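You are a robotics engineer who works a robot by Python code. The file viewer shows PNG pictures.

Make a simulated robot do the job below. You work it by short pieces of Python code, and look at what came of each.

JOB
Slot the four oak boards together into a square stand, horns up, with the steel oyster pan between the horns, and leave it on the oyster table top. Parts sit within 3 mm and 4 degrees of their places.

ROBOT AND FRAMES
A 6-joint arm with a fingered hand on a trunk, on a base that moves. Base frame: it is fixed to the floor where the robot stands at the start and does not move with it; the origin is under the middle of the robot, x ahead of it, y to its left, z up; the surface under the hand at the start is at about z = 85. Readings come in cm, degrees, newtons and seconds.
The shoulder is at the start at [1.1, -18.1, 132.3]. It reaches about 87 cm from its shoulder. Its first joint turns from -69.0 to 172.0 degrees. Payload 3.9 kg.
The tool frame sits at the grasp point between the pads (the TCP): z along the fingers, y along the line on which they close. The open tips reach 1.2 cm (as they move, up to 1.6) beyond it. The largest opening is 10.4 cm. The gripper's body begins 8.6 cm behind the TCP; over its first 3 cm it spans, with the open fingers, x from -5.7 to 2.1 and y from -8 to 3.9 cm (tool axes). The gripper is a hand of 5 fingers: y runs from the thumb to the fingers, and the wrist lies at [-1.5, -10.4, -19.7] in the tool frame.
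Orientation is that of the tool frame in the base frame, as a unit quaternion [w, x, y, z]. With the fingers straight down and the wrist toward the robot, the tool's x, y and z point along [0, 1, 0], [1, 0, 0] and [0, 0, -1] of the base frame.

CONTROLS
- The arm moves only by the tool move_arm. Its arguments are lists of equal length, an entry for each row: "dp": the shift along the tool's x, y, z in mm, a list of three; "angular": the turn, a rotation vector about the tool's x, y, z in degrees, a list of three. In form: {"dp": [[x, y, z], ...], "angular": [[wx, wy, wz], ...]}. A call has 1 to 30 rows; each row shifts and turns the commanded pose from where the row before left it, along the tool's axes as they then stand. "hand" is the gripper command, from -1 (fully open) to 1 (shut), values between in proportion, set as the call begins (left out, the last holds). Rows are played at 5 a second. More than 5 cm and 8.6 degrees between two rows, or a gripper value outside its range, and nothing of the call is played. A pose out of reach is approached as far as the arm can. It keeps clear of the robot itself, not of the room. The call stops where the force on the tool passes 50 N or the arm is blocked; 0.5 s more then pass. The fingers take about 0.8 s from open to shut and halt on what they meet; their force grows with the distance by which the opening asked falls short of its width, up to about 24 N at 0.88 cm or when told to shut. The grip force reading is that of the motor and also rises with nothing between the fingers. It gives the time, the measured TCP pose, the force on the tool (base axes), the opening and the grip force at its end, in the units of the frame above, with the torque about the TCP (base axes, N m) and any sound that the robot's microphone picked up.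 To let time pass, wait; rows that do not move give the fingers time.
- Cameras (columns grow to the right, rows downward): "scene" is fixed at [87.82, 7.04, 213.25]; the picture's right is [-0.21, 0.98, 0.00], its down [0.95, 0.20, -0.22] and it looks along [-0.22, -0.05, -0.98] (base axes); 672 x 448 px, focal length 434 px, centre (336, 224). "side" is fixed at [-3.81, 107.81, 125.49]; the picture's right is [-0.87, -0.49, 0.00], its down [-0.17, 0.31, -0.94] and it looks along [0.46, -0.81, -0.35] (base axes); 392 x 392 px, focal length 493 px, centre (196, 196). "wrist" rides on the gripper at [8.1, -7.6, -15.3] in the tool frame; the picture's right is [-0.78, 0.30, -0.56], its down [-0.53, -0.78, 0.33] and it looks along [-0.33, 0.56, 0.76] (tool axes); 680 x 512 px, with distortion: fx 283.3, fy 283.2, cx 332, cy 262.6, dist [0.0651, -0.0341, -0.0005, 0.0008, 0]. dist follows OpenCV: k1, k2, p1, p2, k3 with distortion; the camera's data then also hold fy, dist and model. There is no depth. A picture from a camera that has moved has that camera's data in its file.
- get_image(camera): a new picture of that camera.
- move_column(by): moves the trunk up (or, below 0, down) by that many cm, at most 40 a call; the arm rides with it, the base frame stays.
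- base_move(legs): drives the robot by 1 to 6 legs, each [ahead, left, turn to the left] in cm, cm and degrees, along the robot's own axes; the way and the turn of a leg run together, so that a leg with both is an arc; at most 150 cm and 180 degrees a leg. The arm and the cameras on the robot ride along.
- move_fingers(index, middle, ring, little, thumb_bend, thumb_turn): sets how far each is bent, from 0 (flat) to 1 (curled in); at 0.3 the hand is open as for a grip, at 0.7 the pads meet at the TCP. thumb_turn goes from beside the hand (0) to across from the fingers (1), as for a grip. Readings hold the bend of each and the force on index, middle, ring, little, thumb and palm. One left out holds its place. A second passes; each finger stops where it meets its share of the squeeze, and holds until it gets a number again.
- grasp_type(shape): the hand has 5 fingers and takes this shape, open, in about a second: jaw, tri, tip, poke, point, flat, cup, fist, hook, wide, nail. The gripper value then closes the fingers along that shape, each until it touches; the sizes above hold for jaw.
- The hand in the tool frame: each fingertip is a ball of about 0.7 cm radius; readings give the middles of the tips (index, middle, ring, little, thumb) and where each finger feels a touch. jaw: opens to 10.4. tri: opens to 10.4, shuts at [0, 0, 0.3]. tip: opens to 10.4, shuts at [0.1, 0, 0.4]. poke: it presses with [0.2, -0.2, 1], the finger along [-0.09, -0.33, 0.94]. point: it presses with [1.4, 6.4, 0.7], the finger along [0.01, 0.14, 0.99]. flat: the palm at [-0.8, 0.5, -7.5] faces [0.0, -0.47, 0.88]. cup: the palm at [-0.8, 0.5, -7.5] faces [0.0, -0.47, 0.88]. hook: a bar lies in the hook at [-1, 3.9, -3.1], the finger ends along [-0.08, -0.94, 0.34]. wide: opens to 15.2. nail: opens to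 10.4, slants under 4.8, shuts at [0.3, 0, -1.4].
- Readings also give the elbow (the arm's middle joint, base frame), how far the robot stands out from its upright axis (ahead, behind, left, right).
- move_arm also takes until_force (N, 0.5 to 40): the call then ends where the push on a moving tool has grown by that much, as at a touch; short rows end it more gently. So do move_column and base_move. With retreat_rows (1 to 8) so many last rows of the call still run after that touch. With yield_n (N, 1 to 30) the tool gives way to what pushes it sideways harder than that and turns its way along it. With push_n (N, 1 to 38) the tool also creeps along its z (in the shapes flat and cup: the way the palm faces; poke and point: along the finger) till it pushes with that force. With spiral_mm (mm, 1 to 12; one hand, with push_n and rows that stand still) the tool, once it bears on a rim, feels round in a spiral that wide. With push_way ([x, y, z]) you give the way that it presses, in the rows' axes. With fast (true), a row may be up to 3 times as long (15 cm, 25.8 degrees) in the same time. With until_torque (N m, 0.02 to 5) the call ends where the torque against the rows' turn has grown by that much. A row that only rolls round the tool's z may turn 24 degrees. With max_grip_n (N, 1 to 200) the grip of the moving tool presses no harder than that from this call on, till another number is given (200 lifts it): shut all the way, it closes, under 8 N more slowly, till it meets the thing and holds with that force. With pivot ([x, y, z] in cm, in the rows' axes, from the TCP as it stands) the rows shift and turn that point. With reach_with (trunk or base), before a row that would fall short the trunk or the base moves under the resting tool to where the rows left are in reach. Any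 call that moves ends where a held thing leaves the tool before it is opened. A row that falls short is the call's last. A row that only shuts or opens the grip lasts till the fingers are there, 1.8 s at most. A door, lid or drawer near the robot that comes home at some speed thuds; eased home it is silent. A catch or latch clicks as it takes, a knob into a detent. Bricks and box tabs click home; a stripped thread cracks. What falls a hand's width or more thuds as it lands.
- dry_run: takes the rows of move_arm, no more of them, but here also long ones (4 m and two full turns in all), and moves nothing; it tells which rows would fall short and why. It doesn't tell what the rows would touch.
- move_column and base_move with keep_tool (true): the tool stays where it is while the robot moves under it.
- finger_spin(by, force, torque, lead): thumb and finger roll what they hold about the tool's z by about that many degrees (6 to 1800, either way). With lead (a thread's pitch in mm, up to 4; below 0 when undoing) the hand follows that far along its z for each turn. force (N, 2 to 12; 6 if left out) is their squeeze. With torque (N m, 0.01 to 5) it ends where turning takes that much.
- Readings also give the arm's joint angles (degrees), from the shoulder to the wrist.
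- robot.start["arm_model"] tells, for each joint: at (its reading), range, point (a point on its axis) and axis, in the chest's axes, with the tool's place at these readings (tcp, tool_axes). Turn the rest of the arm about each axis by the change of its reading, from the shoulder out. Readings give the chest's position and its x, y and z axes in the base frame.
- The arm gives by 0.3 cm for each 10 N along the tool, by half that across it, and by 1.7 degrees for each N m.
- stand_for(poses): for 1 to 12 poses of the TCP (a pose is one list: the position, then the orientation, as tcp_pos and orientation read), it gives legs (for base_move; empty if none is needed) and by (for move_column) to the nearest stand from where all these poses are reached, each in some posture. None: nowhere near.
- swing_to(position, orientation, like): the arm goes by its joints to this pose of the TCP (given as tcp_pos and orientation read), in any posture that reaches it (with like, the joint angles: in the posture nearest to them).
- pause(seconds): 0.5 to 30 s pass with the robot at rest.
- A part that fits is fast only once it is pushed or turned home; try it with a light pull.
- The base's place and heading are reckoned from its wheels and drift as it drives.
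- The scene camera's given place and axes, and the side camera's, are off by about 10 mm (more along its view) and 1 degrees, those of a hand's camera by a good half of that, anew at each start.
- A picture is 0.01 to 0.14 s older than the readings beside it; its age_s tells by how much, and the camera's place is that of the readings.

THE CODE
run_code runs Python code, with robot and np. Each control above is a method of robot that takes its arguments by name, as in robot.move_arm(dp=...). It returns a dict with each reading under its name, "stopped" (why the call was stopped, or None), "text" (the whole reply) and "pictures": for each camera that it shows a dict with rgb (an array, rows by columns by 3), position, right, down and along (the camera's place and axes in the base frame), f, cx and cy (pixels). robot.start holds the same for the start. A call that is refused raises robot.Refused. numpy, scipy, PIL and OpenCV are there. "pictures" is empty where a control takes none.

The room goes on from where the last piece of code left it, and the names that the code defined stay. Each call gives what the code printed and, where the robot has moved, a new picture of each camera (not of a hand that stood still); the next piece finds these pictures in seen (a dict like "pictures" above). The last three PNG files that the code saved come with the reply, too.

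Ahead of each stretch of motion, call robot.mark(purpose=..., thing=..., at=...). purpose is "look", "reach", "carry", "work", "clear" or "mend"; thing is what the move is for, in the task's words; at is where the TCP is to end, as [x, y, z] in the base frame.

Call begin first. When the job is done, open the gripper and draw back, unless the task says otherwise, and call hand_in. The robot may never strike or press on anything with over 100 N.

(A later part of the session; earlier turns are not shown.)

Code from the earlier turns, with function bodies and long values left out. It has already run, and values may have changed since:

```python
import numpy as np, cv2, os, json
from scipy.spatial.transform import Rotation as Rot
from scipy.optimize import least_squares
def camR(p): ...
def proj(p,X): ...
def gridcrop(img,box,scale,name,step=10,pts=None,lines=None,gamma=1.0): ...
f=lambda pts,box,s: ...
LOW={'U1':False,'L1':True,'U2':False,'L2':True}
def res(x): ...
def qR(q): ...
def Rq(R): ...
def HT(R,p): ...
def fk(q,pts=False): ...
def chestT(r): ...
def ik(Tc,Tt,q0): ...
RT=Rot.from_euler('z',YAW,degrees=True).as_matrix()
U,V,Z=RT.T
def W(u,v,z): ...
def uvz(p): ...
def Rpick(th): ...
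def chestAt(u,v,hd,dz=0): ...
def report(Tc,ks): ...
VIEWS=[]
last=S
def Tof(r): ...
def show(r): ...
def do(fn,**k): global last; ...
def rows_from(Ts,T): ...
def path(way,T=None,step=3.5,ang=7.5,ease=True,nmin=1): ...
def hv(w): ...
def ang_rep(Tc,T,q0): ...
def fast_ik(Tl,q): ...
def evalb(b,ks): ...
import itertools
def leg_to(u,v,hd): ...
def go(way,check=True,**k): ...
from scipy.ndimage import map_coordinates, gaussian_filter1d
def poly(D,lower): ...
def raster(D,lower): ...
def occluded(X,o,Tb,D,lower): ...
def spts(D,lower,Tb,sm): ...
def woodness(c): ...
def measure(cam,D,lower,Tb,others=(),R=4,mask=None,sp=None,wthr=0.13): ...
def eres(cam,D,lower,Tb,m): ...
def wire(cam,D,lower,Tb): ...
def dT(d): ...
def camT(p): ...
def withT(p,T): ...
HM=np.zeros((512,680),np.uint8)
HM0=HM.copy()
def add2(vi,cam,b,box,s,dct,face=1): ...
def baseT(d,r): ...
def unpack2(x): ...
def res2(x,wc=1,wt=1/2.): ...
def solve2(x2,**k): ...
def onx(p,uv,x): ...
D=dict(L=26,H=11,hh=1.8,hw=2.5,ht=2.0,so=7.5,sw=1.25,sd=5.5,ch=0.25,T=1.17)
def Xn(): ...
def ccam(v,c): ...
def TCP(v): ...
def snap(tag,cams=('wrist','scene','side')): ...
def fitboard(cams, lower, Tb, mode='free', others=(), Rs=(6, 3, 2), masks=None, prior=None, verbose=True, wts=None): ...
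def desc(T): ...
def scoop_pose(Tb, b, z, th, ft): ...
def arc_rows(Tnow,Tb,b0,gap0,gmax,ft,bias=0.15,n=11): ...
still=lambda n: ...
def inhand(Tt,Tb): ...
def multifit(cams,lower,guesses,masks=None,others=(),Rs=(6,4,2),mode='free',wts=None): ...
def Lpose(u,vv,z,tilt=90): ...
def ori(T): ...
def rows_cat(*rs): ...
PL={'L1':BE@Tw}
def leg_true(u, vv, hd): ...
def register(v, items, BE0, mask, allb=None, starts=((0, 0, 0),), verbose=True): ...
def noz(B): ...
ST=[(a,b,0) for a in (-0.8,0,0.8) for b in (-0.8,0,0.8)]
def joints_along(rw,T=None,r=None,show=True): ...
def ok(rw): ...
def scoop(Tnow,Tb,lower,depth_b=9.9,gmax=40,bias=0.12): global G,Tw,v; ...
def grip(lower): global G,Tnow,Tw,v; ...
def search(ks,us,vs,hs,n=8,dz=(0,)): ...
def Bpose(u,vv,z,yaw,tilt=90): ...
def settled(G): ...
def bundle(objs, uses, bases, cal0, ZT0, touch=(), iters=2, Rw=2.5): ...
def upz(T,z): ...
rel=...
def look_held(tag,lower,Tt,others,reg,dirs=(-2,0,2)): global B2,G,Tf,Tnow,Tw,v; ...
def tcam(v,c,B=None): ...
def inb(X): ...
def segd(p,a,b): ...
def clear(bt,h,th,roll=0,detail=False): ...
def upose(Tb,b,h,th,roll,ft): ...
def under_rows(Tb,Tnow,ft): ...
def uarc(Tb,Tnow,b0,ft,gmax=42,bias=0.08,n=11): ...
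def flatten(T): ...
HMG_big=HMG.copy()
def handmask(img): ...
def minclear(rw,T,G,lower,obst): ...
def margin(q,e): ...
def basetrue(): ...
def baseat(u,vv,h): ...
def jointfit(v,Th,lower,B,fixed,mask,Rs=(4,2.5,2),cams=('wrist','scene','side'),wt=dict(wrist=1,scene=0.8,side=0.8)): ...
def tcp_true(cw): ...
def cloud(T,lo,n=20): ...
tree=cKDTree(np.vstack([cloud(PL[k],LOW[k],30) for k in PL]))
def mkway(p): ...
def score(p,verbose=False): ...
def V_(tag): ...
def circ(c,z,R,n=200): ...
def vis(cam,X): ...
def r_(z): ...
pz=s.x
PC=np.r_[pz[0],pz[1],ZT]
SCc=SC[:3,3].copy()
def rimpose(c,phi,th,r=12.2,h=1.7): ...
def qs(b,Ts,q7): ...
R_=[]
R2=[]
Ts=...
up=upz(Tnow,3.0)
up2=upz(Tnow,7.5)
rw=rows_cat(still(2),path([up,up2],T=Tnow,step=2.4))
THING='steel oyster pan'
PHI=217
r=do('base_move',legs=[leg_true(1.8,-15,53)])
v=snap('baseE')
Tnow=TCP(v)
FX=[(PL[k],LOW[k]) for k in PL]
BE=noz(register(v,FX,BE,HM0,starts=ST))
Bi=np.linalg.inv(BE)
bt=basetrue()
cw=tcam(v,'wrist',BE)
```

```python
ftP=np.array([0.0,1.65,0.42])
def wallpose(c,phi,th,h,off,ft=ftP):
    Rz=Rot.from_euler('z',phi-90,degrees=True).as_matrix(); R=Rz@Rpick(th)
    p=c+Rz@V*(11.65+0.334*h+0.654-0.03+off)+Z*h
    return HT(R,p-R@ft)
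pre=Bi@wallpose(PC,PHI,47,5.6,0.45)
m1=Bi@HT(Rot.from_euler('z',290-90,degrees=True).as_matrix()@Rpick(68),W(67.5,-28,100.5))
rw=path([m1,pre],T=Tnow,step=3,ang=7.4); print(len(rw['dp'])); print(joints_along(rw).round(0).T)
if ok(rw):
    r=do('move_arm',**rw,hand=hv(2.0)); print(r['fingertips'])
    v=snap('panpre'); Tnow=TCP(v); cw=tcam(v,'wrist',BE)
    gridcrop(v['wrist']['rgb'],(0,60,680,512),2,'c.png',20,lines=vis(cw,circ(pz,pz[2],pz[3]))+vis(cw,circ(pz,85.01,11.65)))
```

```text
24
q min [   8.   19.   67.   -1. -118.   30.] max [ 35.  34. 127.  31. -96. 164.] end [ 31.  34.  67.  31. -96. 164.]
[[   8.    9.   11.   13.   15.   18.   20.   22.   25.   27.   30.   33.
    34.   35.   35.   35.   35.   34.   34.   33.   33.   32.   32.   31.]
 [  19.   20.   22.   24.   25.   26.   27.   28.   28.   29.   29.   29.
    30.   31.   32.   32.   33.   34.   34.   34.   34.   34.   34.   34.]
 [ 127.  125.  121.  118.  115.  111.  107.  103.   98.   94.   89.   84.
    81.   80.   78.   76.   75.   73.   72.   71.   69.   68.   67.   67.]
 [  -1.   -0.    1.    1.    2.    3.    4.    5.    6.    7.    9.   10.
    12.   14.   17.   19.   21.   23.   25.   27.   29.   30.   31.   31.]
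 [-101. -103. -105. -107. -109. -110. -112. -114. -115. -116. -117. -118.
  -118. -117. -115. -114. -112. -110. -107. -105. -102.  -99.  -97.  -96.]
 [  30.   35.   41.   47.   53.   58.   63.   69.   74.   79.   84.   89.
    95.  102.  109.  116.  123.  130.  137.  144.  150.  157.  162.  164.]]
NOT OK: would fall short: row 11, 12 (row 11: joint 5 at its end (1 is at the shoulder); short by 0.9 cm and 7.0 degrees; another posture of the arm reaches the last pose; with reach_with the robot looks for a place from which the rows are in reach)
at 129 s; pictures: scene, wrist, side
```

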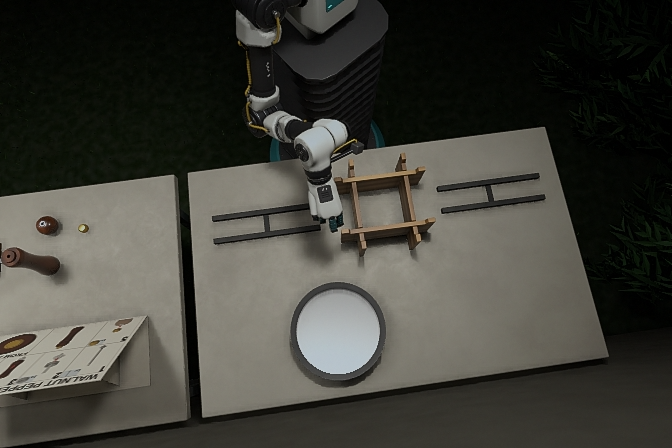

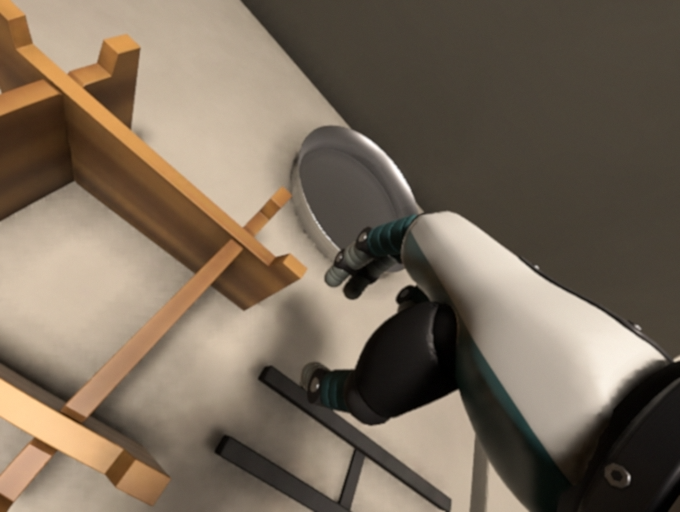

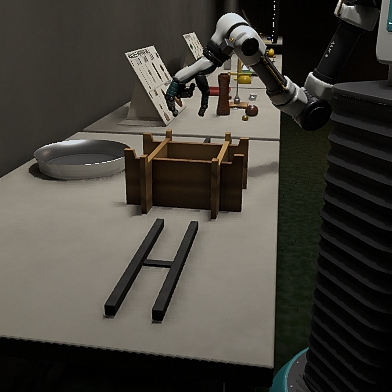

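```python
PHI=221
pre=Bi@wallpose(PC,PHI,47,5.6,0.45)
m1=Bi@HT(Rot.from_euler('z',295-90,degrees=True).as_matrix()@Rpick(76),W(67,-30,97.5))
rw=path([m1,pre],T=Tnow,step=3,ang=7.4); print(len(rw['dp'])); joints_along(rw)
rwd=path([Bi@wallpose(PC,PHI,47,1.3,0.15)],T=pre,step=1); joints_along(rows_cat(rw,rwd))
T=Tnow; dd=[]
for dp,an in zip(rw['dp'],rw['angular']):
    T=T@dT(np.r_[np.array(dp)/10,an]); pts=np.array([[0.9,3.3,0.4],[-0.9,3.3,0.4],[0,-3.3,0.3],[-1,5.5,-3],[-4,3,-4]])@(BE@T)[:3,:3].T+(BE@T)[:3,3]; dd.append(round(tree.query(pts)[0].min(),1))
print(dd)
if ok(rows_cat(rw,rwd)) and min(dd)>2.5:
    r=do('move_arm',**rw,hand=hv(2.0)); print(r['fingertips'])
    v=snap('panpre'); Tnow=TCP(v); cw=tcam(v,'wrist',BE)
    gridcrop(v['wrist']['rgb'],(0,60,680,512),2,'c.png',20,lines=vis(cw,circ(pz,pz[2],pz[3]))+vis(cw,circ(pz,85.01,11.65)))
```

```text
23
q min [   7.   19.   64.   -1. -112.   30.] max [ 33.  35. 127.  32. -95. 158.] end [ 33.  35.  64.  32. -95. 158.]
q min [   7.   19.   48.   -1. -112.   30.] max [ 39.  35. 127.  32. -86. 158.] end [ 39.  31.  48.  26. -86. 153.]
[np.float64(4.0), np.float64(4.4), np.float64(5.6), np.float64(7.1), np.float64(7.0), np.float64(7.2), np.float64(7.6), np.float64(8.3), np.float64(9.0), np.float64(9.8), np.float64(10.6), np.float64(11.5), np.float64(12.5), np.float64(13.5), np.float64(14.5), np.float64(15.5), np.float64(16.5), np.float64(17.5), np.float64(17.7), np.float64(17.3), np.float64(16.8), np.float64(16.4), np.float64(16.2)]
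stop: None | t 135.0 uvz [ 76.3  -28.99  92.22] F [-0.1, 0.3, -0.1] M [0.0, -0.03, -0.01] gap 1.82 grip 0.0 ff [0.1, 0.1, 0.0, 0.0, 0.0, 0.0] q [33.0, 35.1, 0.0, 64.0, 31.4, -95.1, 157.8]
[[0.82, 1.73, 0.45], [-0.85, 1.74, 0.4], [-2.5, -0.71, -5.6], [-3.62, -0.84, -6.16], [0.05, -1.81, 0.31]]
at 135 s; pictures: scene, wrist, side, c.png
```

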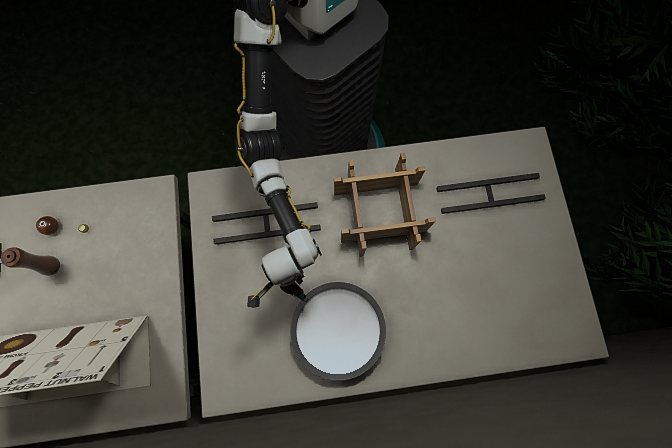

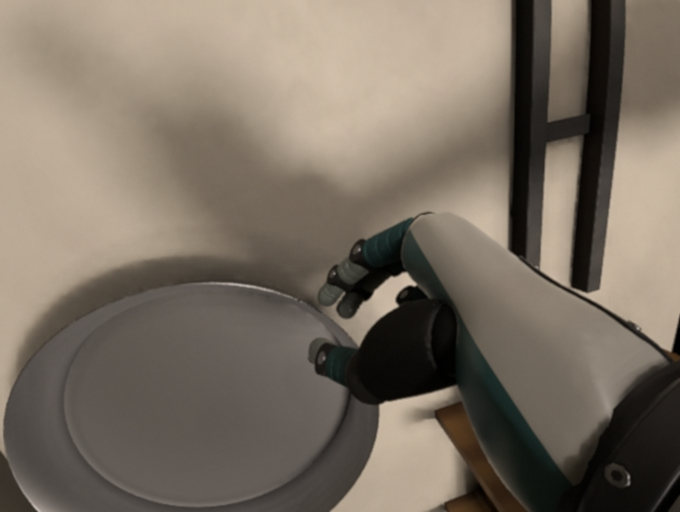

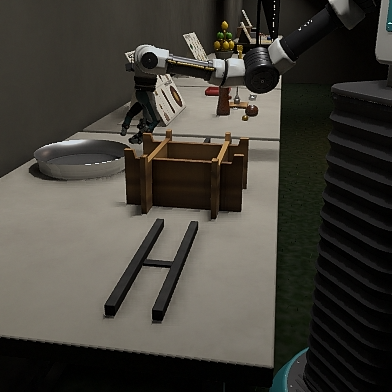

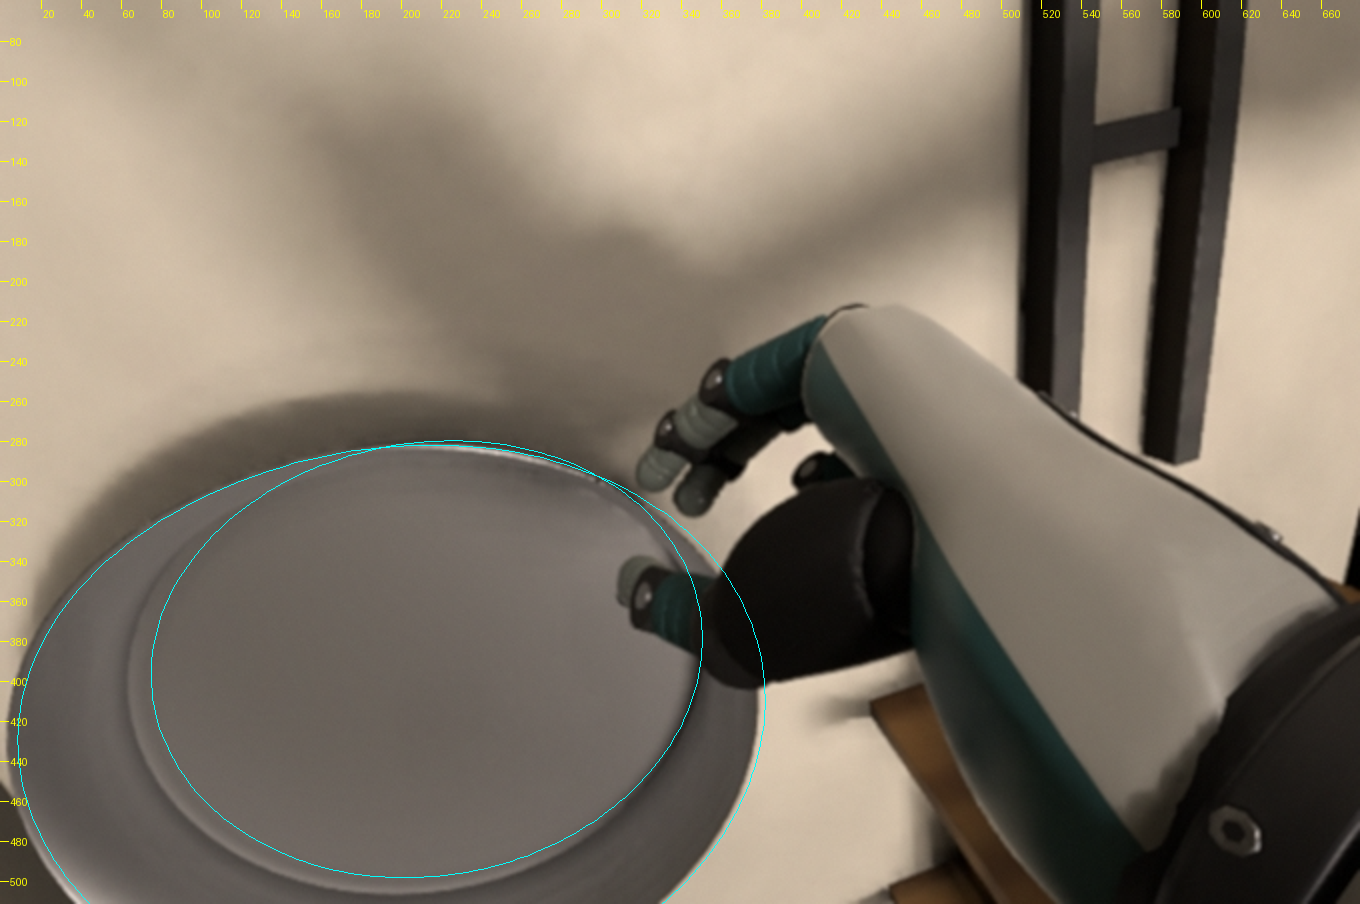

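```python
PR,PH=13.17,4.53
def cmeasure(cam,T,R,h,Rs,mask=None,n=180,occ=(),thr=3.5,outer=True):
    img=cam['rgb'].astype(float); t=np.linspace(0,2*np.pi,n,endpoint=False)
    X=np.c_[R*np.cos(t),R*np.sin(t),h+0*t]@T[:3,:3].T+T[:3,3]; Tg=np.c_[-np.sin(t),np.cos(t),0*t]@T[:3,:3].T
    o=np.array(cam['position']); cz=(X-o)@camR(cam).T; okk=(cz[:,2]>3)&(np.hypot(cz[:,0],cz[:,1])<1.45*cz[:,2])
    for T2,l2 in occ: okk&=~occluded(X,o,T2,D,l2)
    uv=proj(cam,X); t2=proj(cam,X+0.05*Tg)-uv; t2/=np.linalg.norm(t2,axis=1,keepdims=True); nn=np.c_[t2[:,1],-t2[:,0]]
    cc=proj(cam,T[:3,:3]@[0,0,h]+T[:3,3])[0]; nn*=np.sign(((uv-cc)*nn).sum(1))[:,None]
    H_,W_=img.shape[:2]; m_=Rs+3; okk&=(uv[:,0]>m_)&(uv[:,0]<W_-m_-1)&(uv[:,1]>m_)&(uv[:,1]<H_-m_-1)
    ss=np.arange(-Rs-2,Rs+2.01,0.25); out=[]
    for k in np.where(okk)[0]:
        if mask is not None and mask[int(round(uv[k,1])),int(round(uv[k,0]))]: continue
        pr=0
        for tt in (-1.5,0,1.5):
            q=uv[k]+ss[:,None]*nn[k]+tt*t2[k]; pr=pr+np.stack([map_coordinates(img[...,c],[q[:,1],q[:,0]],order=1) for c in range(3)],1)/3
        gm=np.linalg.norm(gaussian_filter1d(pr,2.2,axis=0,order=1)*4,axis=1); j=np.arange(8,len(ss)-8)
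        pk=(gm[j]>=gm[j-1])&(gm[j]>gm[j+1])&(gm[j]>thr)
        if not pk.any(): continue
        sc=np.where(pk,gm[j]*np.exp(-0.5*(ss[j]/(0.9*Rs))**2),-1); cand=j[sc>0.4*sc.max()]
        jj=cand[-1] if outer else j[np.argmax(sc)]
        dd=0.5*(gm[jj-1]-gm[jj+1])/(gm[jj-1]-2*gm[jj]+gm[jj+1]-1e-9)
        out.append(np.r_[t[k],uv[k]+(ss[jj]+0.25*dd)*nn[k],nn[k]])
    return np.array(out).reshape(-1,5)
def cres(cam,T,R,h,m):
    X=np.c_[R*np.cos(m[:,0]),R*np.sin(m[:,0]),h+0*m[:,0]]@T[:3,:3].T+T[:3,3]
    return ((proj(cam,X)-m[:,1:3])*m[:,3:5]).sum(1)
def fitpan(cams,T,masks,prior=(2,2,2,10,10),Rs=(8,5,3,2),occ=(),freeR=False,wts=None,verbose=True):
    R=PR; wts=wts or [1]*len(cams)
    for Rr in Rs:
        ms=[cmeasure(c,T,R,PH,Rr if 'dist' in c else max(1.5,Rr/2.5),mk,occ=occ) for c,mk in zip(cams,masks)]
        ap=lambda d:T@HT(np.eye(3),[0,0,PH])@dT(np.r_[d[:5],0])@HT(np.eye(3),[0,0,-PH])
        fn=lambda d:np.concatenate([cres(c,ap(d),R+d[5],PH,m)*w/0.4 for c,m,w in zip(cams,ms,wts) if len(m)]+[d/np.r_[prior,0.5 if freeR else 1e-4]])
        s=least_squares(fn,np.zeros(6),loss='cauchy' if Rr<=5 else 'soft_l1'); T=ap(s.x); R+=s.x[5]
    if verbose: print('pan n',[len(m) for m in ms],'med',[float(np.median(np.abs(cres(c,T,R,PH,m))).round(2)) for c,m in zip(cams,ms) if len(m)],'R',round(R,2),'sd',np.sqrt(np.diag(np.linalg.inv(s.jac.T@s.jac))).round(2)[:5])
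    return T,ms
def pdesc(T,c=None):
    n=RT.T@T[:3,2]; return 'bottom centre %s tilt toward u %.2f v %.2f'%((uvz(T[:3,3]-(0 if c is None else c))).round(2),np.degrees(np.arcsin(n[0])),np.degrees(np.arcsin(n[1])))
TP=HT(RT,PC)
T1,ms=fitpan([cw],TP,[HM],freeR=False); print('wrist free',pdesc(T1))
T2,ms2=fitpan([ccam(VIEWS[0],'scene'),ccam(VIEWS[0],'side')],TP,[None,None],prior=(2,2,2,.01,.01),Rs=(3,2),freeR=True); print('fixed',pdesc(T2))
T3,ms=fitpan([cw],TP,[HM],prior=(2,2,2,.15,.15),freeR=False); print('wrist level',pdesc(T3))
gridcrop(v['wrist']['rgb'],(0,240,420,512),3,'c.png',20,lines=vis(cw,circ(T3[:2,3],T3[2,3]+PH,PR))+vis(cw,circ(T3[:2,3],T3[2,3]+0.7,11.6)),pts=ms[0][:,1:3],gamma=0.8)
```

```text
pan n [89] med [0.16] R 13.17 sd [0.01 0.01 0.01 0.11 0.06]
wrist free bottom centre [ 85.43 -22.48  85.08] tilt toward u -0.22 v -0.16
pan n [176, 179] med [0.11, 0.31] R 13.19 sd [0.01 0.01 0.02 0.01 0.01]
fixed bottom centre [ 85.17 -22.36  85.  ] tilt toward u -0.00 v 0.00
pan n [89] med [0.16] R 13.17 sd [0.01 0.01 0.01 0.09 0.06]
wrist level bottom centre [ 85.42 -22.48  85.08] tilt toward u -0.22 v -0.15
at 135 s; pictures: c.png
```

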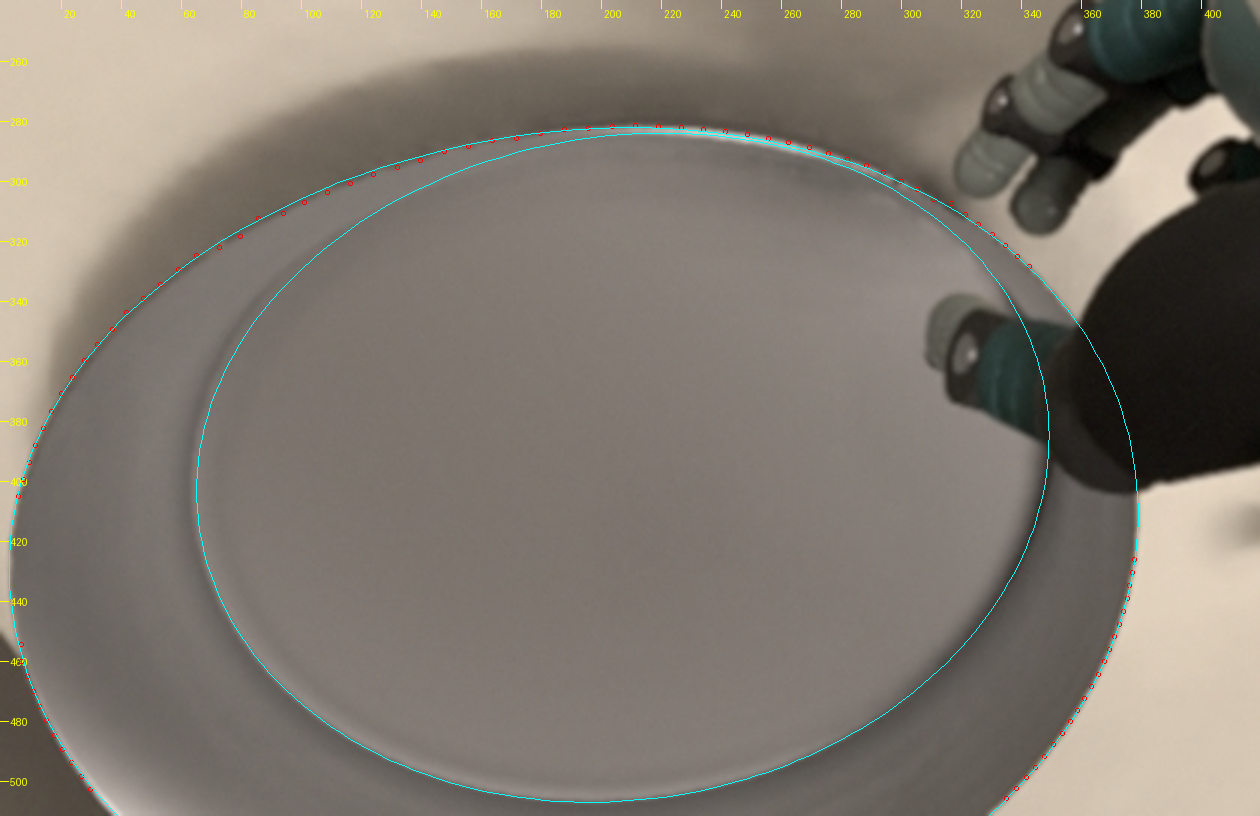

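```python
ftP=np.mean(last['fingertips'][:2],axis=0); PC2=T3[:3,3].copy()
rw=path([Bi@wallpose(PC2,PHI,47,3.0,0.35,ftP),Bi@wallpose(PC2,PHI,47,1.28,0.15,ftP)],T=Tnow,step=0.6)
r=do('move_arm',**rw,until_force=3); print([l for l in r['text'].split('\n') if 'touch' in l])
v=snap('pandown'); Tnow=TCP(v); cw=tcam(v,'wrist',BE)
TP,ms=fitpan([cw],T3,[HM]); print(pdesc(TP))
def inpan(TP,Tt,p):
    q=np.linalg.inv(TP)@Tt@np.r_[p,1]; return np.hypot(q[0],q[1]).round(2),q[2].round(2)
for i in (0,1,4): print(inpan(TP,BE@Tnow,r['fingertips'][i]))
gridcrop(v['wrist']['rgb'],(220,200,480,440),4.5,'c.png',20,gamma=0.7)
```

```text
stop: None | t 137.6 uvz [ 77.87 -27.9   87.89] F [-0.4, 0.5, 0.1] M [0.05, 0.04, 0.03] gap 1.82 grip 0.0 ff [0.0, 0.0, 0.0, 0.1, 0.1, 0.1] q [39.5, 30.7, 0.0, 47.6, 25.7, -85.7, 152.6]
[]
pan n [55] med [0.08] R 13.17 sd [0.01 0.01 0.05 0.15 0.3 ]
bottom centre [ 85.39 -22.53  85.16] tilt toward u -0.55 v -0.20
(np.float64(12.91), np.float64(1.28))
(np.float64(12.95), np.float64(1.32))
(np.float64(10.36), np.float64(3.77))
at 138 s; pictures: scene, wrist, side, c.png
```

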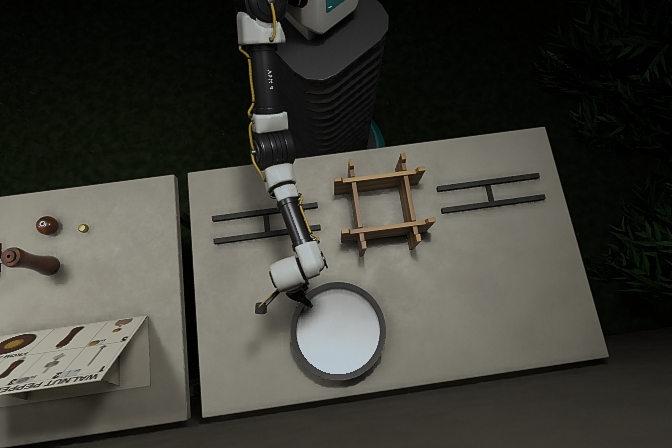

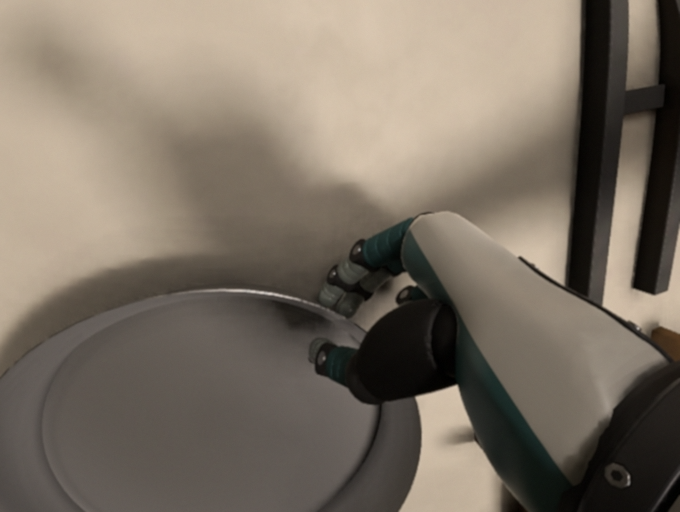

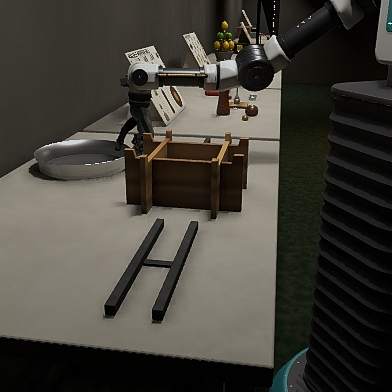

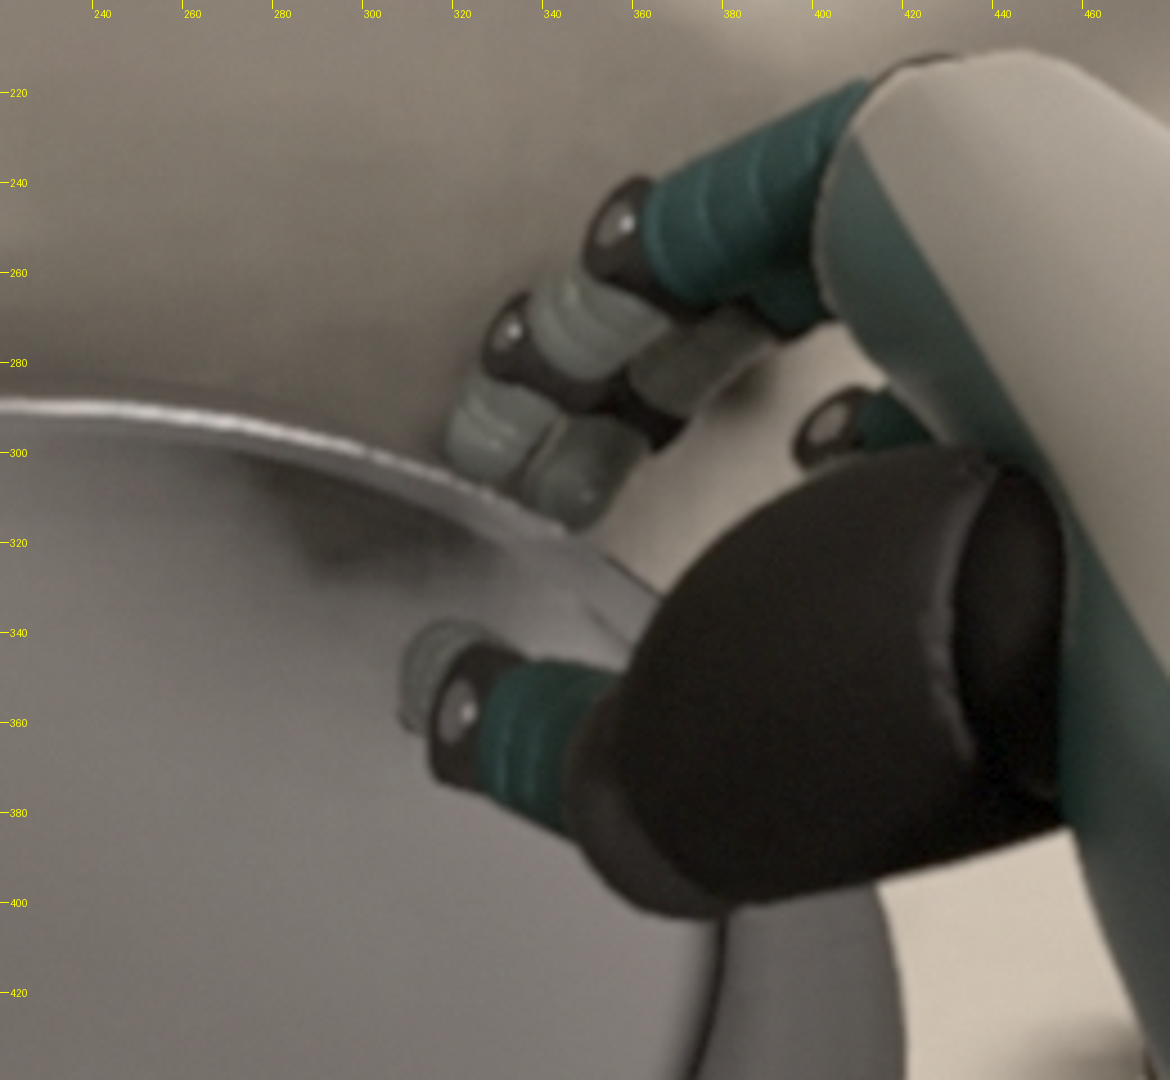

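```python
r=do('move_arm',**still(1),hand=1); print([l for l in r['text'].split('\n') if 'touch' in l],r['fingertips'])
v=snap('pangrip'); Tnow=TCP(v); cw=tcam(v,'wrist',BE)
def touches(r):
    import re
    l=[l for l in r['text'].split('\n') if l.startswith('touch')]
    return [np.array(eval(a)) for a in re.findall(r'\[[-\d., ]+\d\]',l[0])] if l else []
TP,ms=fitpan([cw,ccam(v,'scene'),ccam(v,'side')],TP,[HMG_big,None,None],occ=FX,wts=[1,.5,.5]); print(pdesc(TP))
print([inpan(TP,BE@Tnow,p) for p in touches(r)])
gridcrop(v['wrist']['rgb'],(220,200,480,440),4.5,'c.png',20,gamma=0.7)
```

```text
stop: None | t 139.0 uvz [ 77.81 -27.92  87.86] F [0.5, -1.8, 0.0] M [-0.08, 0.07, 0.02] gap 0.07 grip 8.8 ff [3.7, 3.8, 0.0, 0.0, 6.6, 0.0] q [39.6, 30.6, 0.0, 47.5, 25.6, -85.8, 152.7]
['touch: [[0.71, 0.29, 0.79], [-0.47, 0.83, 1.17], -, -, [0.08, -0.22, 0.22]]'] [[0.87, 0.75, 0.39], [-0.81, 1.14, 0.34], [-2.54, -0.6, -5.76], [-3.67, -0.64, -6.51], [-0.07, -0.79, 0.32]]
pan n [53, 171, 160] med [0.37, 0.26, 0.3] R 13.17 sd [0.02 0.01 0.02 0.12 0.11]
bottom centre [ 85.39 -22.28  84.97] tilt toward u -0.31 v 0.35
[(np.float64(11.75), np.float64(2.04)), (np.float64(11.86), np.float64(1.4)), (np.float64(11.73), np.float64(2.81))]
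at 139 s; pictures: scene, wrist, side, c.png
```

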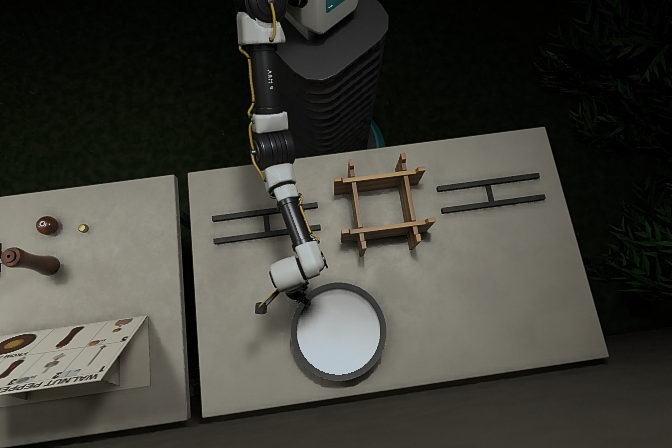

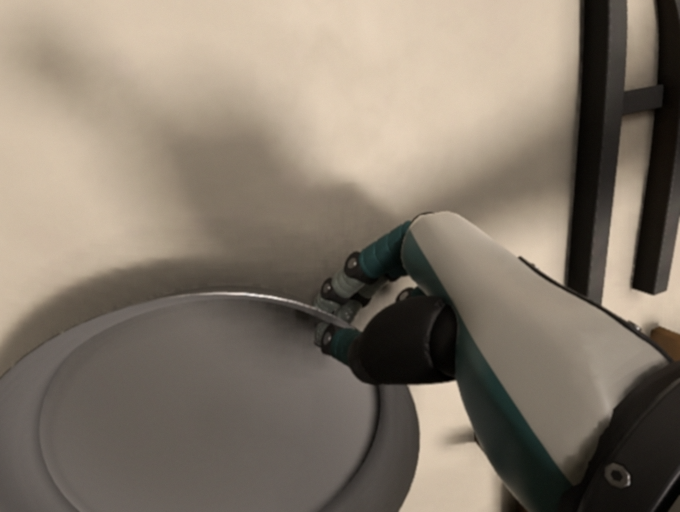

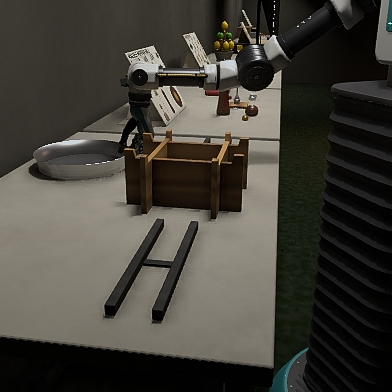

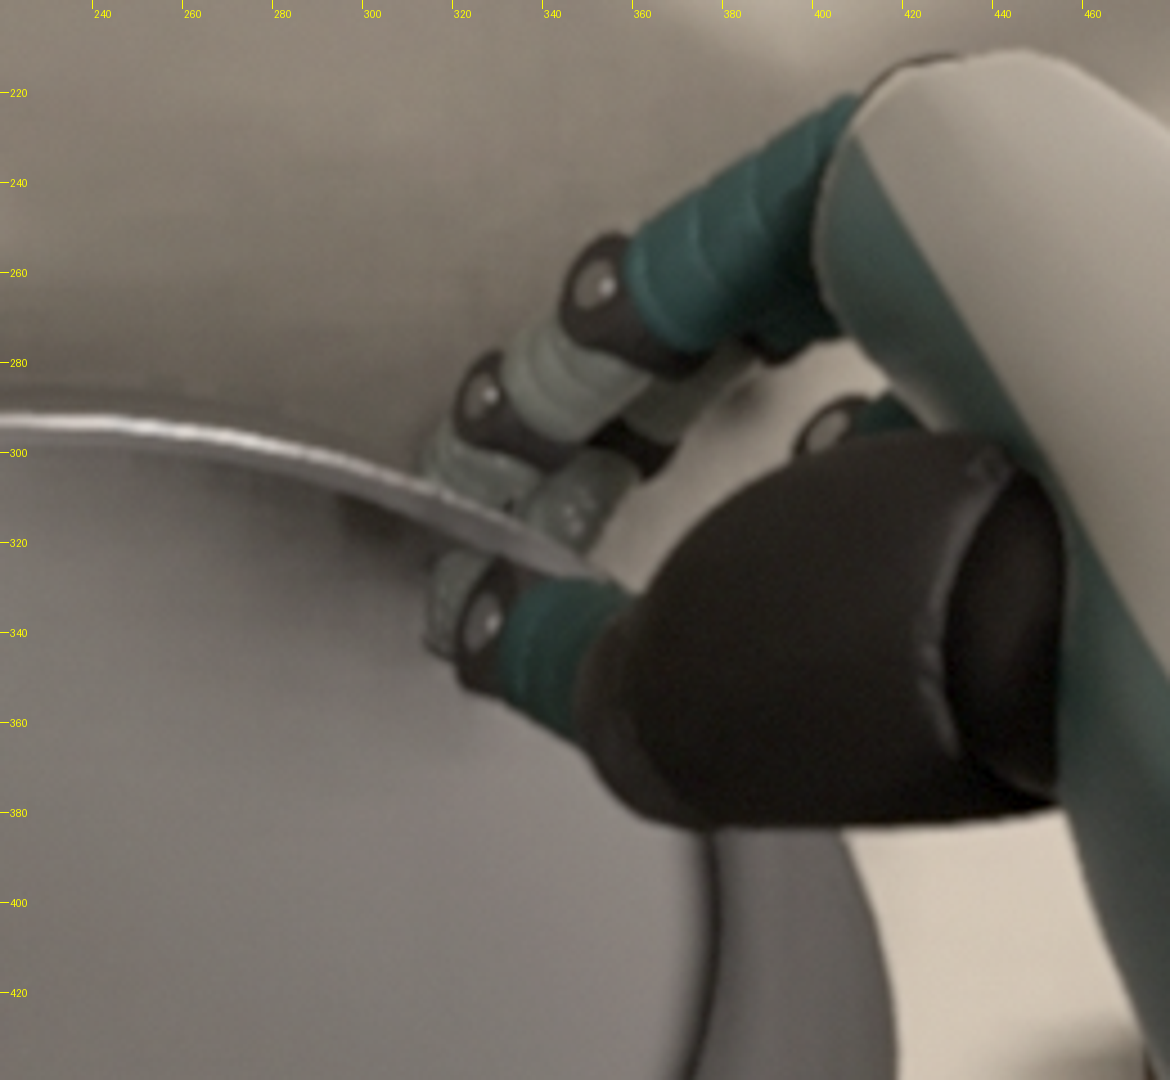

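```python
print(r['text'])
r=do('pause',seconds=1.0); print(r['text'])
```

```text
t: 139.0
tcp_pos: [82.67, 0.06, 87.86]
orientation: [-0.353, 0.905, -0.223, 0.087]
ft_force: [0.5, -1.8, 0.0]
mean force: [-0.63, -1.03, -0.15]
torque: [-0.08, 0.07, 0.02]
finger_gap: 0.07
grasp_force: 8.8
shape: tri
bend: [0.68, 0.67, 0.97, 0.98, 0.7, 1.0]
finger forces: [3.7, 3.8, 0.0, 0.0, 6.6, 0.0]
fingertips: [[0.87, 0.75, 0.39], [-0.81, 1.14, 0.34], [-2.54, -0.6, -5.76], [-3.67, -0.64, -6.51], [-0.07, -0.79, 0.32]]
touch: [[0.71, 0.29, 0.79], [-0.47, 0.83, 1.17], -, -, [0.08, -0.22, 0.22]]
joint angles: [39.6, 30.6, 0.0, 47.5, 25.6, -85.8, 152.7]
elbow: [49.05, -15.58, 112.27]
joints allow a turn about the tool's z of: [20.0, -120.0]
trunk travel left (down, up): [-42.5, 3.2]
robot x, y, heading: [8.13, -13.06, 55.2]
stands out: [55.4, 32.6, 28.4, 57.2]
chest position: [6.95, -15.74, 132.22]
chest axes: [[0.5723, 0.82, -0.0046], [-0.82, 0.5724, 0.0037], [0.0057, 0.0016, 1.0]]
stop: None | t 140.0 uvz [ 77.67 -27.96  87.79] F [-1.5, 0.3, -0.5] M [-0.18, 0.1, -0.01] gap 0.06 grip 16.7 ff [6.3, 8.0, 0.0, 0.0, 14.9, 0.1] q [39.1, 30.8, 0.0, 48.2, 26.1, -85.9, 152.9]
t: 140.0
tcp_pos: [82.55, -0.03, 87.79]
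orientation: [-0.356, 0.903, -0.223, 0.088]
ft_force: [-1.5, 0.3, -0.5]
mean force: [-0.46, -0.42, -0.43]
torque: [-0.18, 0.1, -0.01]
finger_gap: 0.06
grasp_force: 16.7
shape: tri
bend: [0.7, 0.68, 1.0, 1.0, 0.7, 1.0]
finger forces: [6.3, 8.0, 0.0, 0.0, 14.9, 0.1]
fingertips: [[0.95, 0.64, 0.4], [-0.88, 1.04, 0.27], [-2.62, -0.49, -6.43], [-3.78, -0.62, -6.88], [-0.07, -0.79, 0.32]]
touch: [[0.75, 0.17, 0.77], [-0.48, 0.77, 1.15], -, -, [0.06, -0.2, 0.21]]
joint angles: [39.1, 30.8, 0.0, 48.2, 26.1, -85.9, 152.9]
elbow: [49.3, -15.89, 112.08]
trunk travel left (down, up): [-42.5, 3.2]
robot x, y, heading: [8.13, -13.06, 55.2]
stands out: [55.3, 32.6, 28.4, 57.2]
chest position: [6.98, -15.7, 132.22]
chest axes: [[0.5723, 0.82, -0.0049], [-0.82, 0.5723, 0.0037], [0.0058, 0.0019, 1.0]]
at 140 s; pictures: scene, wrist, side
```

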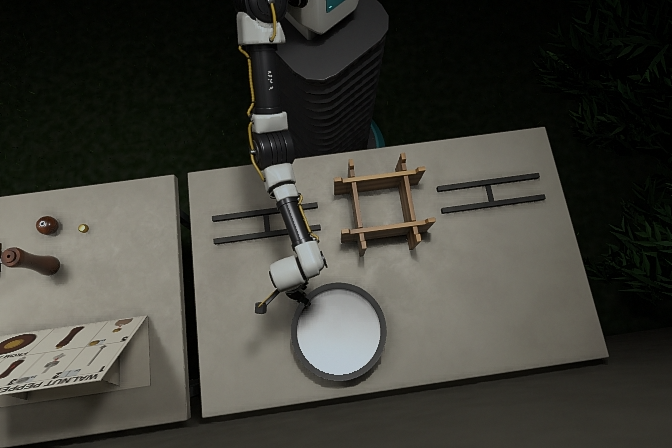

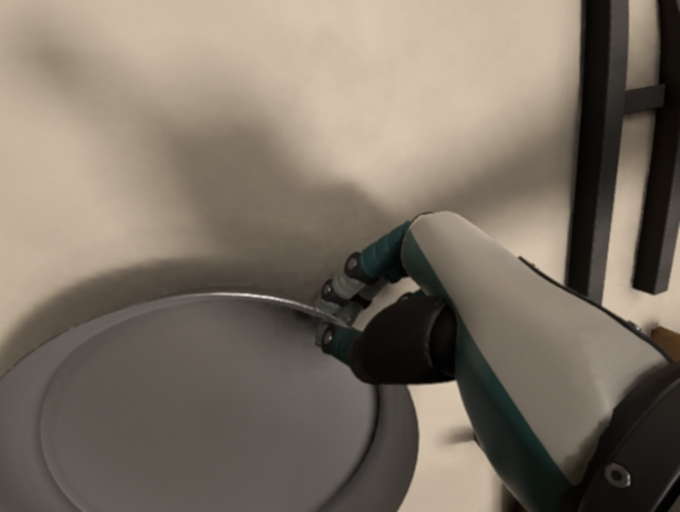

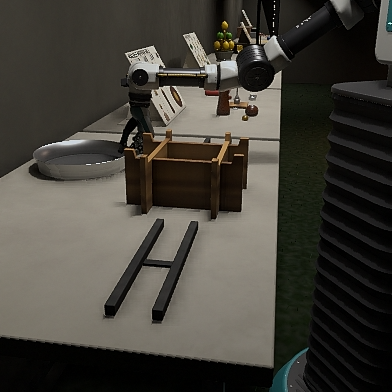

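```python
def rotx_about(T,ang,p=(0,0.5,0.5)):
    return T@HT(np.eye(3),p)@dT(np.array([0,0,0,ang,0,0.]))@HT(np.eye(3),-np.array(p))
Tnow=Tof(last)
def theta(T): return np.degrees(np.arcsin(-T[2,2]))
A=upz(rotx_about(Tnow,5),2.0); print(theta(Tnow),theta(A))
robot.mark(purpose='carry',thing=THING,at=[float(a) for a in (Bi@rimpose(SCc+Z*11,272,36,12,2.2))[:3,3]])
r=do('move_arm',**rows_cat(path([A],T=Tnow,step=0.4,ang=1.2),still(2))); print([l for l in r['text'].split('\n') if 'touch' in l or 'mean' in l],r['fingertips'])
def panlook(tag,guesses):
    global v,Tnow,cw,TP,GP
    v=snap(tag); Tnow=TCP(v); cw=tcam(v,'wrist',BE); best=None
    for g in guesses:
        cams=[cw,ccam(v,'scene'),ccam(v,'side')]
        T,ms=fitpan(cams,g,[HMG_big,None,None],occ=FX,wts=[1,.5,.5],verbose=False)
        sc=sum((np.abs(cres(c,T,PR,PH,m))<0.6).sum() for c,m in zip(cams,ms) if len(m))
        if best is None or sc>best[0]: best=(sc,T)
    TP,ms=fitpan(cams,best[1],[HMG_big,None,None],occ=FX,wts=[1,.5,.5],Rs=(2,)); print(best[0],pdesc(TP))
    GP=np.linalg.inv(BE@Tnow)@TP; n=GP[:3,2]
    print('theta for level pan %.1f roll %.1f'%(np.degrees(np.arctan2(-n[2],-n[1])),np.degrees(np.arcsin(n[0]))),'centre in tool',GP[:3,3].round(2),[inpan(TP,BE@Tnow,p) for p in touches(last)])
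    t=np.linspace(0,2*np.pi,200); ring=np.c_[PR*np.cos(t),PR*np.sin(t),PH+0*t]@TP[:3,:3].T+TP[:3,3]
    gridcrop(v['wrist']['rgb'],(0,160,520,512),2.4,'c.png',20,lines=vis(cw,ring),gamma=0.8)
    return ring
GP=np.linalg.inv(BE@TCP(v))@TP
Tn=BE@Tof(last)
ring=panlook('panlift',[rotx_about(Tn,a)@GP for a in (0,-3,-6,-9)])
```

```text
46.96502198971462 41.96502210348474
stop: None | t 142.2 uvz [ 77.72 -28.2   89.9 ] F [-0.6, 0.2, -5.6] M [-0.54, 0.37, -0.03] gap 0.07 grip 24.6 ff [18.0, 20.9, 0.1, 0.1, 30.4, 0.1] q [32.5, 34.2, 0.0, 60.3, 32.6, -86.2, 156.9]
['mean force: [-0.06, 0.47, -5.49]', 'touch: [[0.69, 0.49, 0.72], [-0.08, 0.6, 0.81], -, -, [0.25, -0.66, -0.65]]'] [[0.52, 0.68, 0.43], [-0.65, 0.9, 0.18], [-2.68, -0.37, -6.51], [-3.66, -0.6, -7.06], [0.22, -0.75, 0.22]]
pan n [14, 126, 171] med [0.61, 0.56, 0.49] R 13.17 sd [0.03 0.02 0.02 0.15 0.1 ]
170 bottom centre [ 84.78 -22.57  87.35] tilt toward u 1.21 v -0.70
theta for level pan 41.4 roll 1.6 centre in tool [-0.48 -5.7  10.2 ] [(np.float64(11.26), np.float64(1.66)), (np.float64(11.21), np.float64(1.5)), (np.float64(11.48), np.float64(3.42))]
at 142 s; pictures: scene, wrist, side, c.png
```

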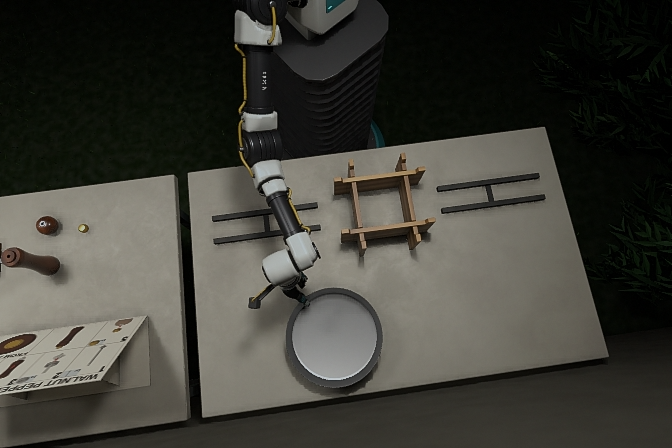

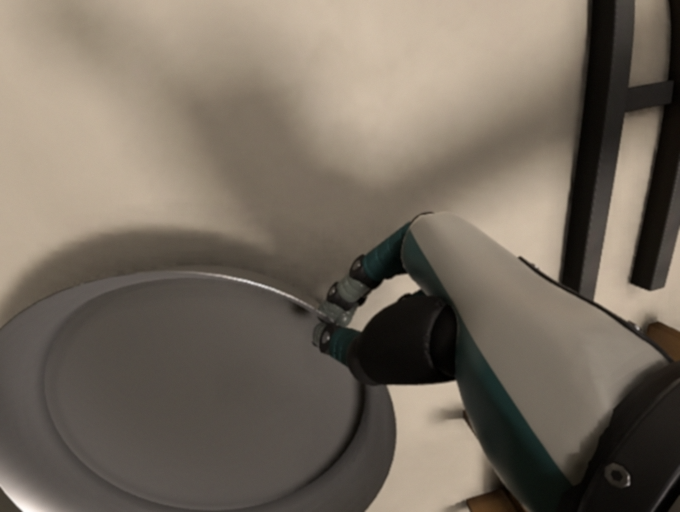

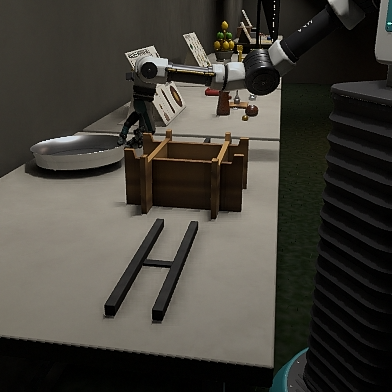

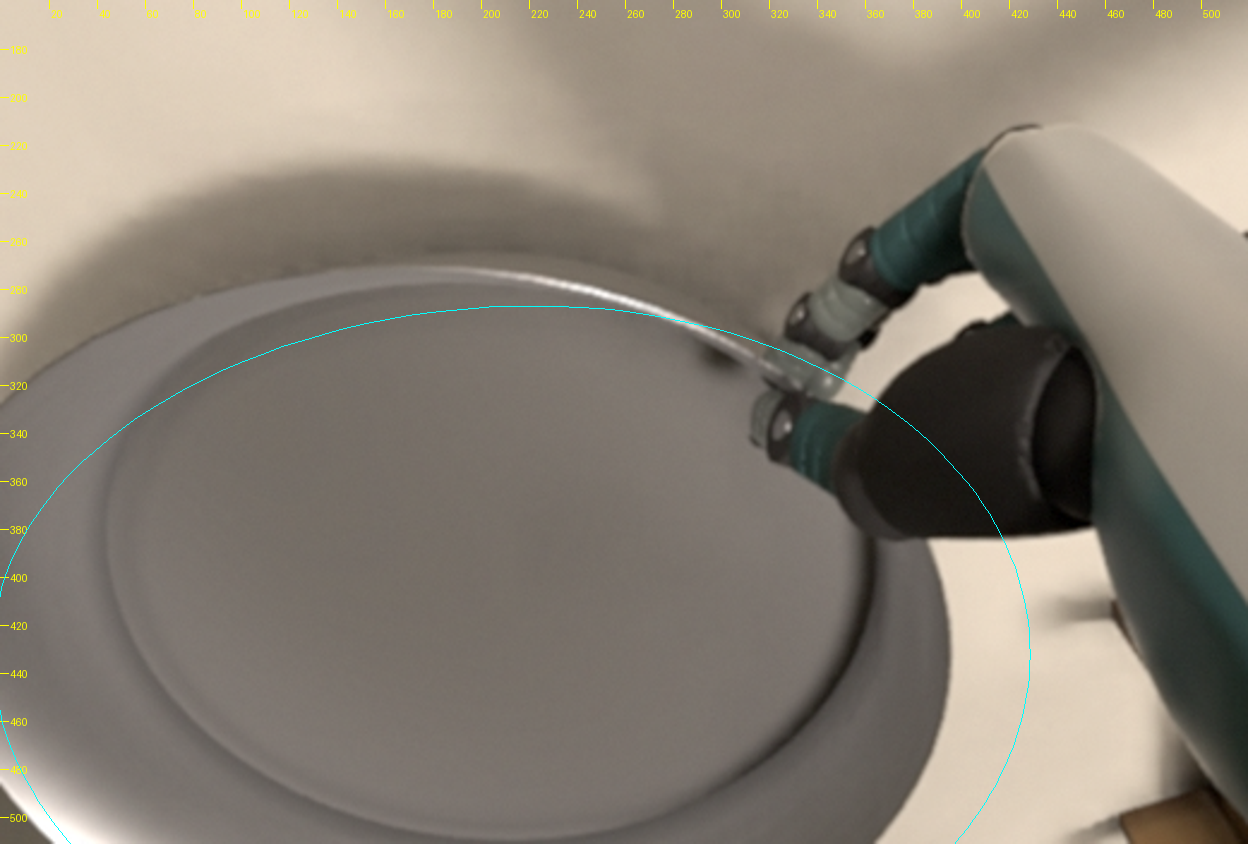

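```python
def fit_pts(cam,pts,T):
    t=np.linspace(0,2*np.pi,2000)
    ap=lambda d:T@dT(np.r_[d,0])
    def fn(d):
        Tt=ap(d); c=proj(cam,np.c_[PR*np.cos(t),PR*np.sin(t),PH+0*t]@Tt[:3,:3].T+Tt[:3,3]); out=[]
        for p in pts:
            i=np.nanargmin(np.linalg.norm(c-p,axis=1)); tg=c[(i+1)%len(t)]-c[i-1]; tg/=np.linalg.norm(tg); out.append((p-c[i])@[tg[1],-tg[0]])
        return np.r_[out,d/[5,5,5,20,20]]
    s=least_squares(fn,np.zeros(5)); return ap(s.x)
pts=f([(0,405),(100,335),(200,295),(430,265),(600,290),(740,345),(930,545),(950,660),(925,765),(878,840),(0,780),(50,838)],(0,160),2.4)
Tg=fit_pts(cw,pts,TP); print(pdesc(Tg))
ring=panlook('panlift',[Tg])
gridcrop(v['side']['rgb'],(15,110,165,190),8,'a.png',10,lines=vis(ccam(v,'side'),ring),gamma=0.8)
t=np.linspace(0,2*np.pi,200); print('lowest',(np.c_[11.65*np.cos(t),11.65*np.sin(t),0*t]@TP[:3,:3].T+TP[:3,3])[:,2].min())
```

```text
bottom centre [ 86.76 -23.6   86.63] tilt toward u 2.85 v -1.88
pan n [57, 173, 179] med [0.28, 0.37, 0.45] R 13.17 sd [0.02 0.01 0.01 0.12 0.06]
297 bottom centre [ 86.6  -23.73  86.65] tilt toward u 3.30 v -0.99
theta for level pan 40.0 roll 3.2 centre in tool [ 1.58 -5.58 11.15] [(np.float64(11.93), np.float64(2.0)), (np.float64(12.02), np.float64(1.82)), (np.float64(12.29), np.float64(3.74))]
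lowest 85.94684692147014
at 142 s; pictures: c.png, a.png
```

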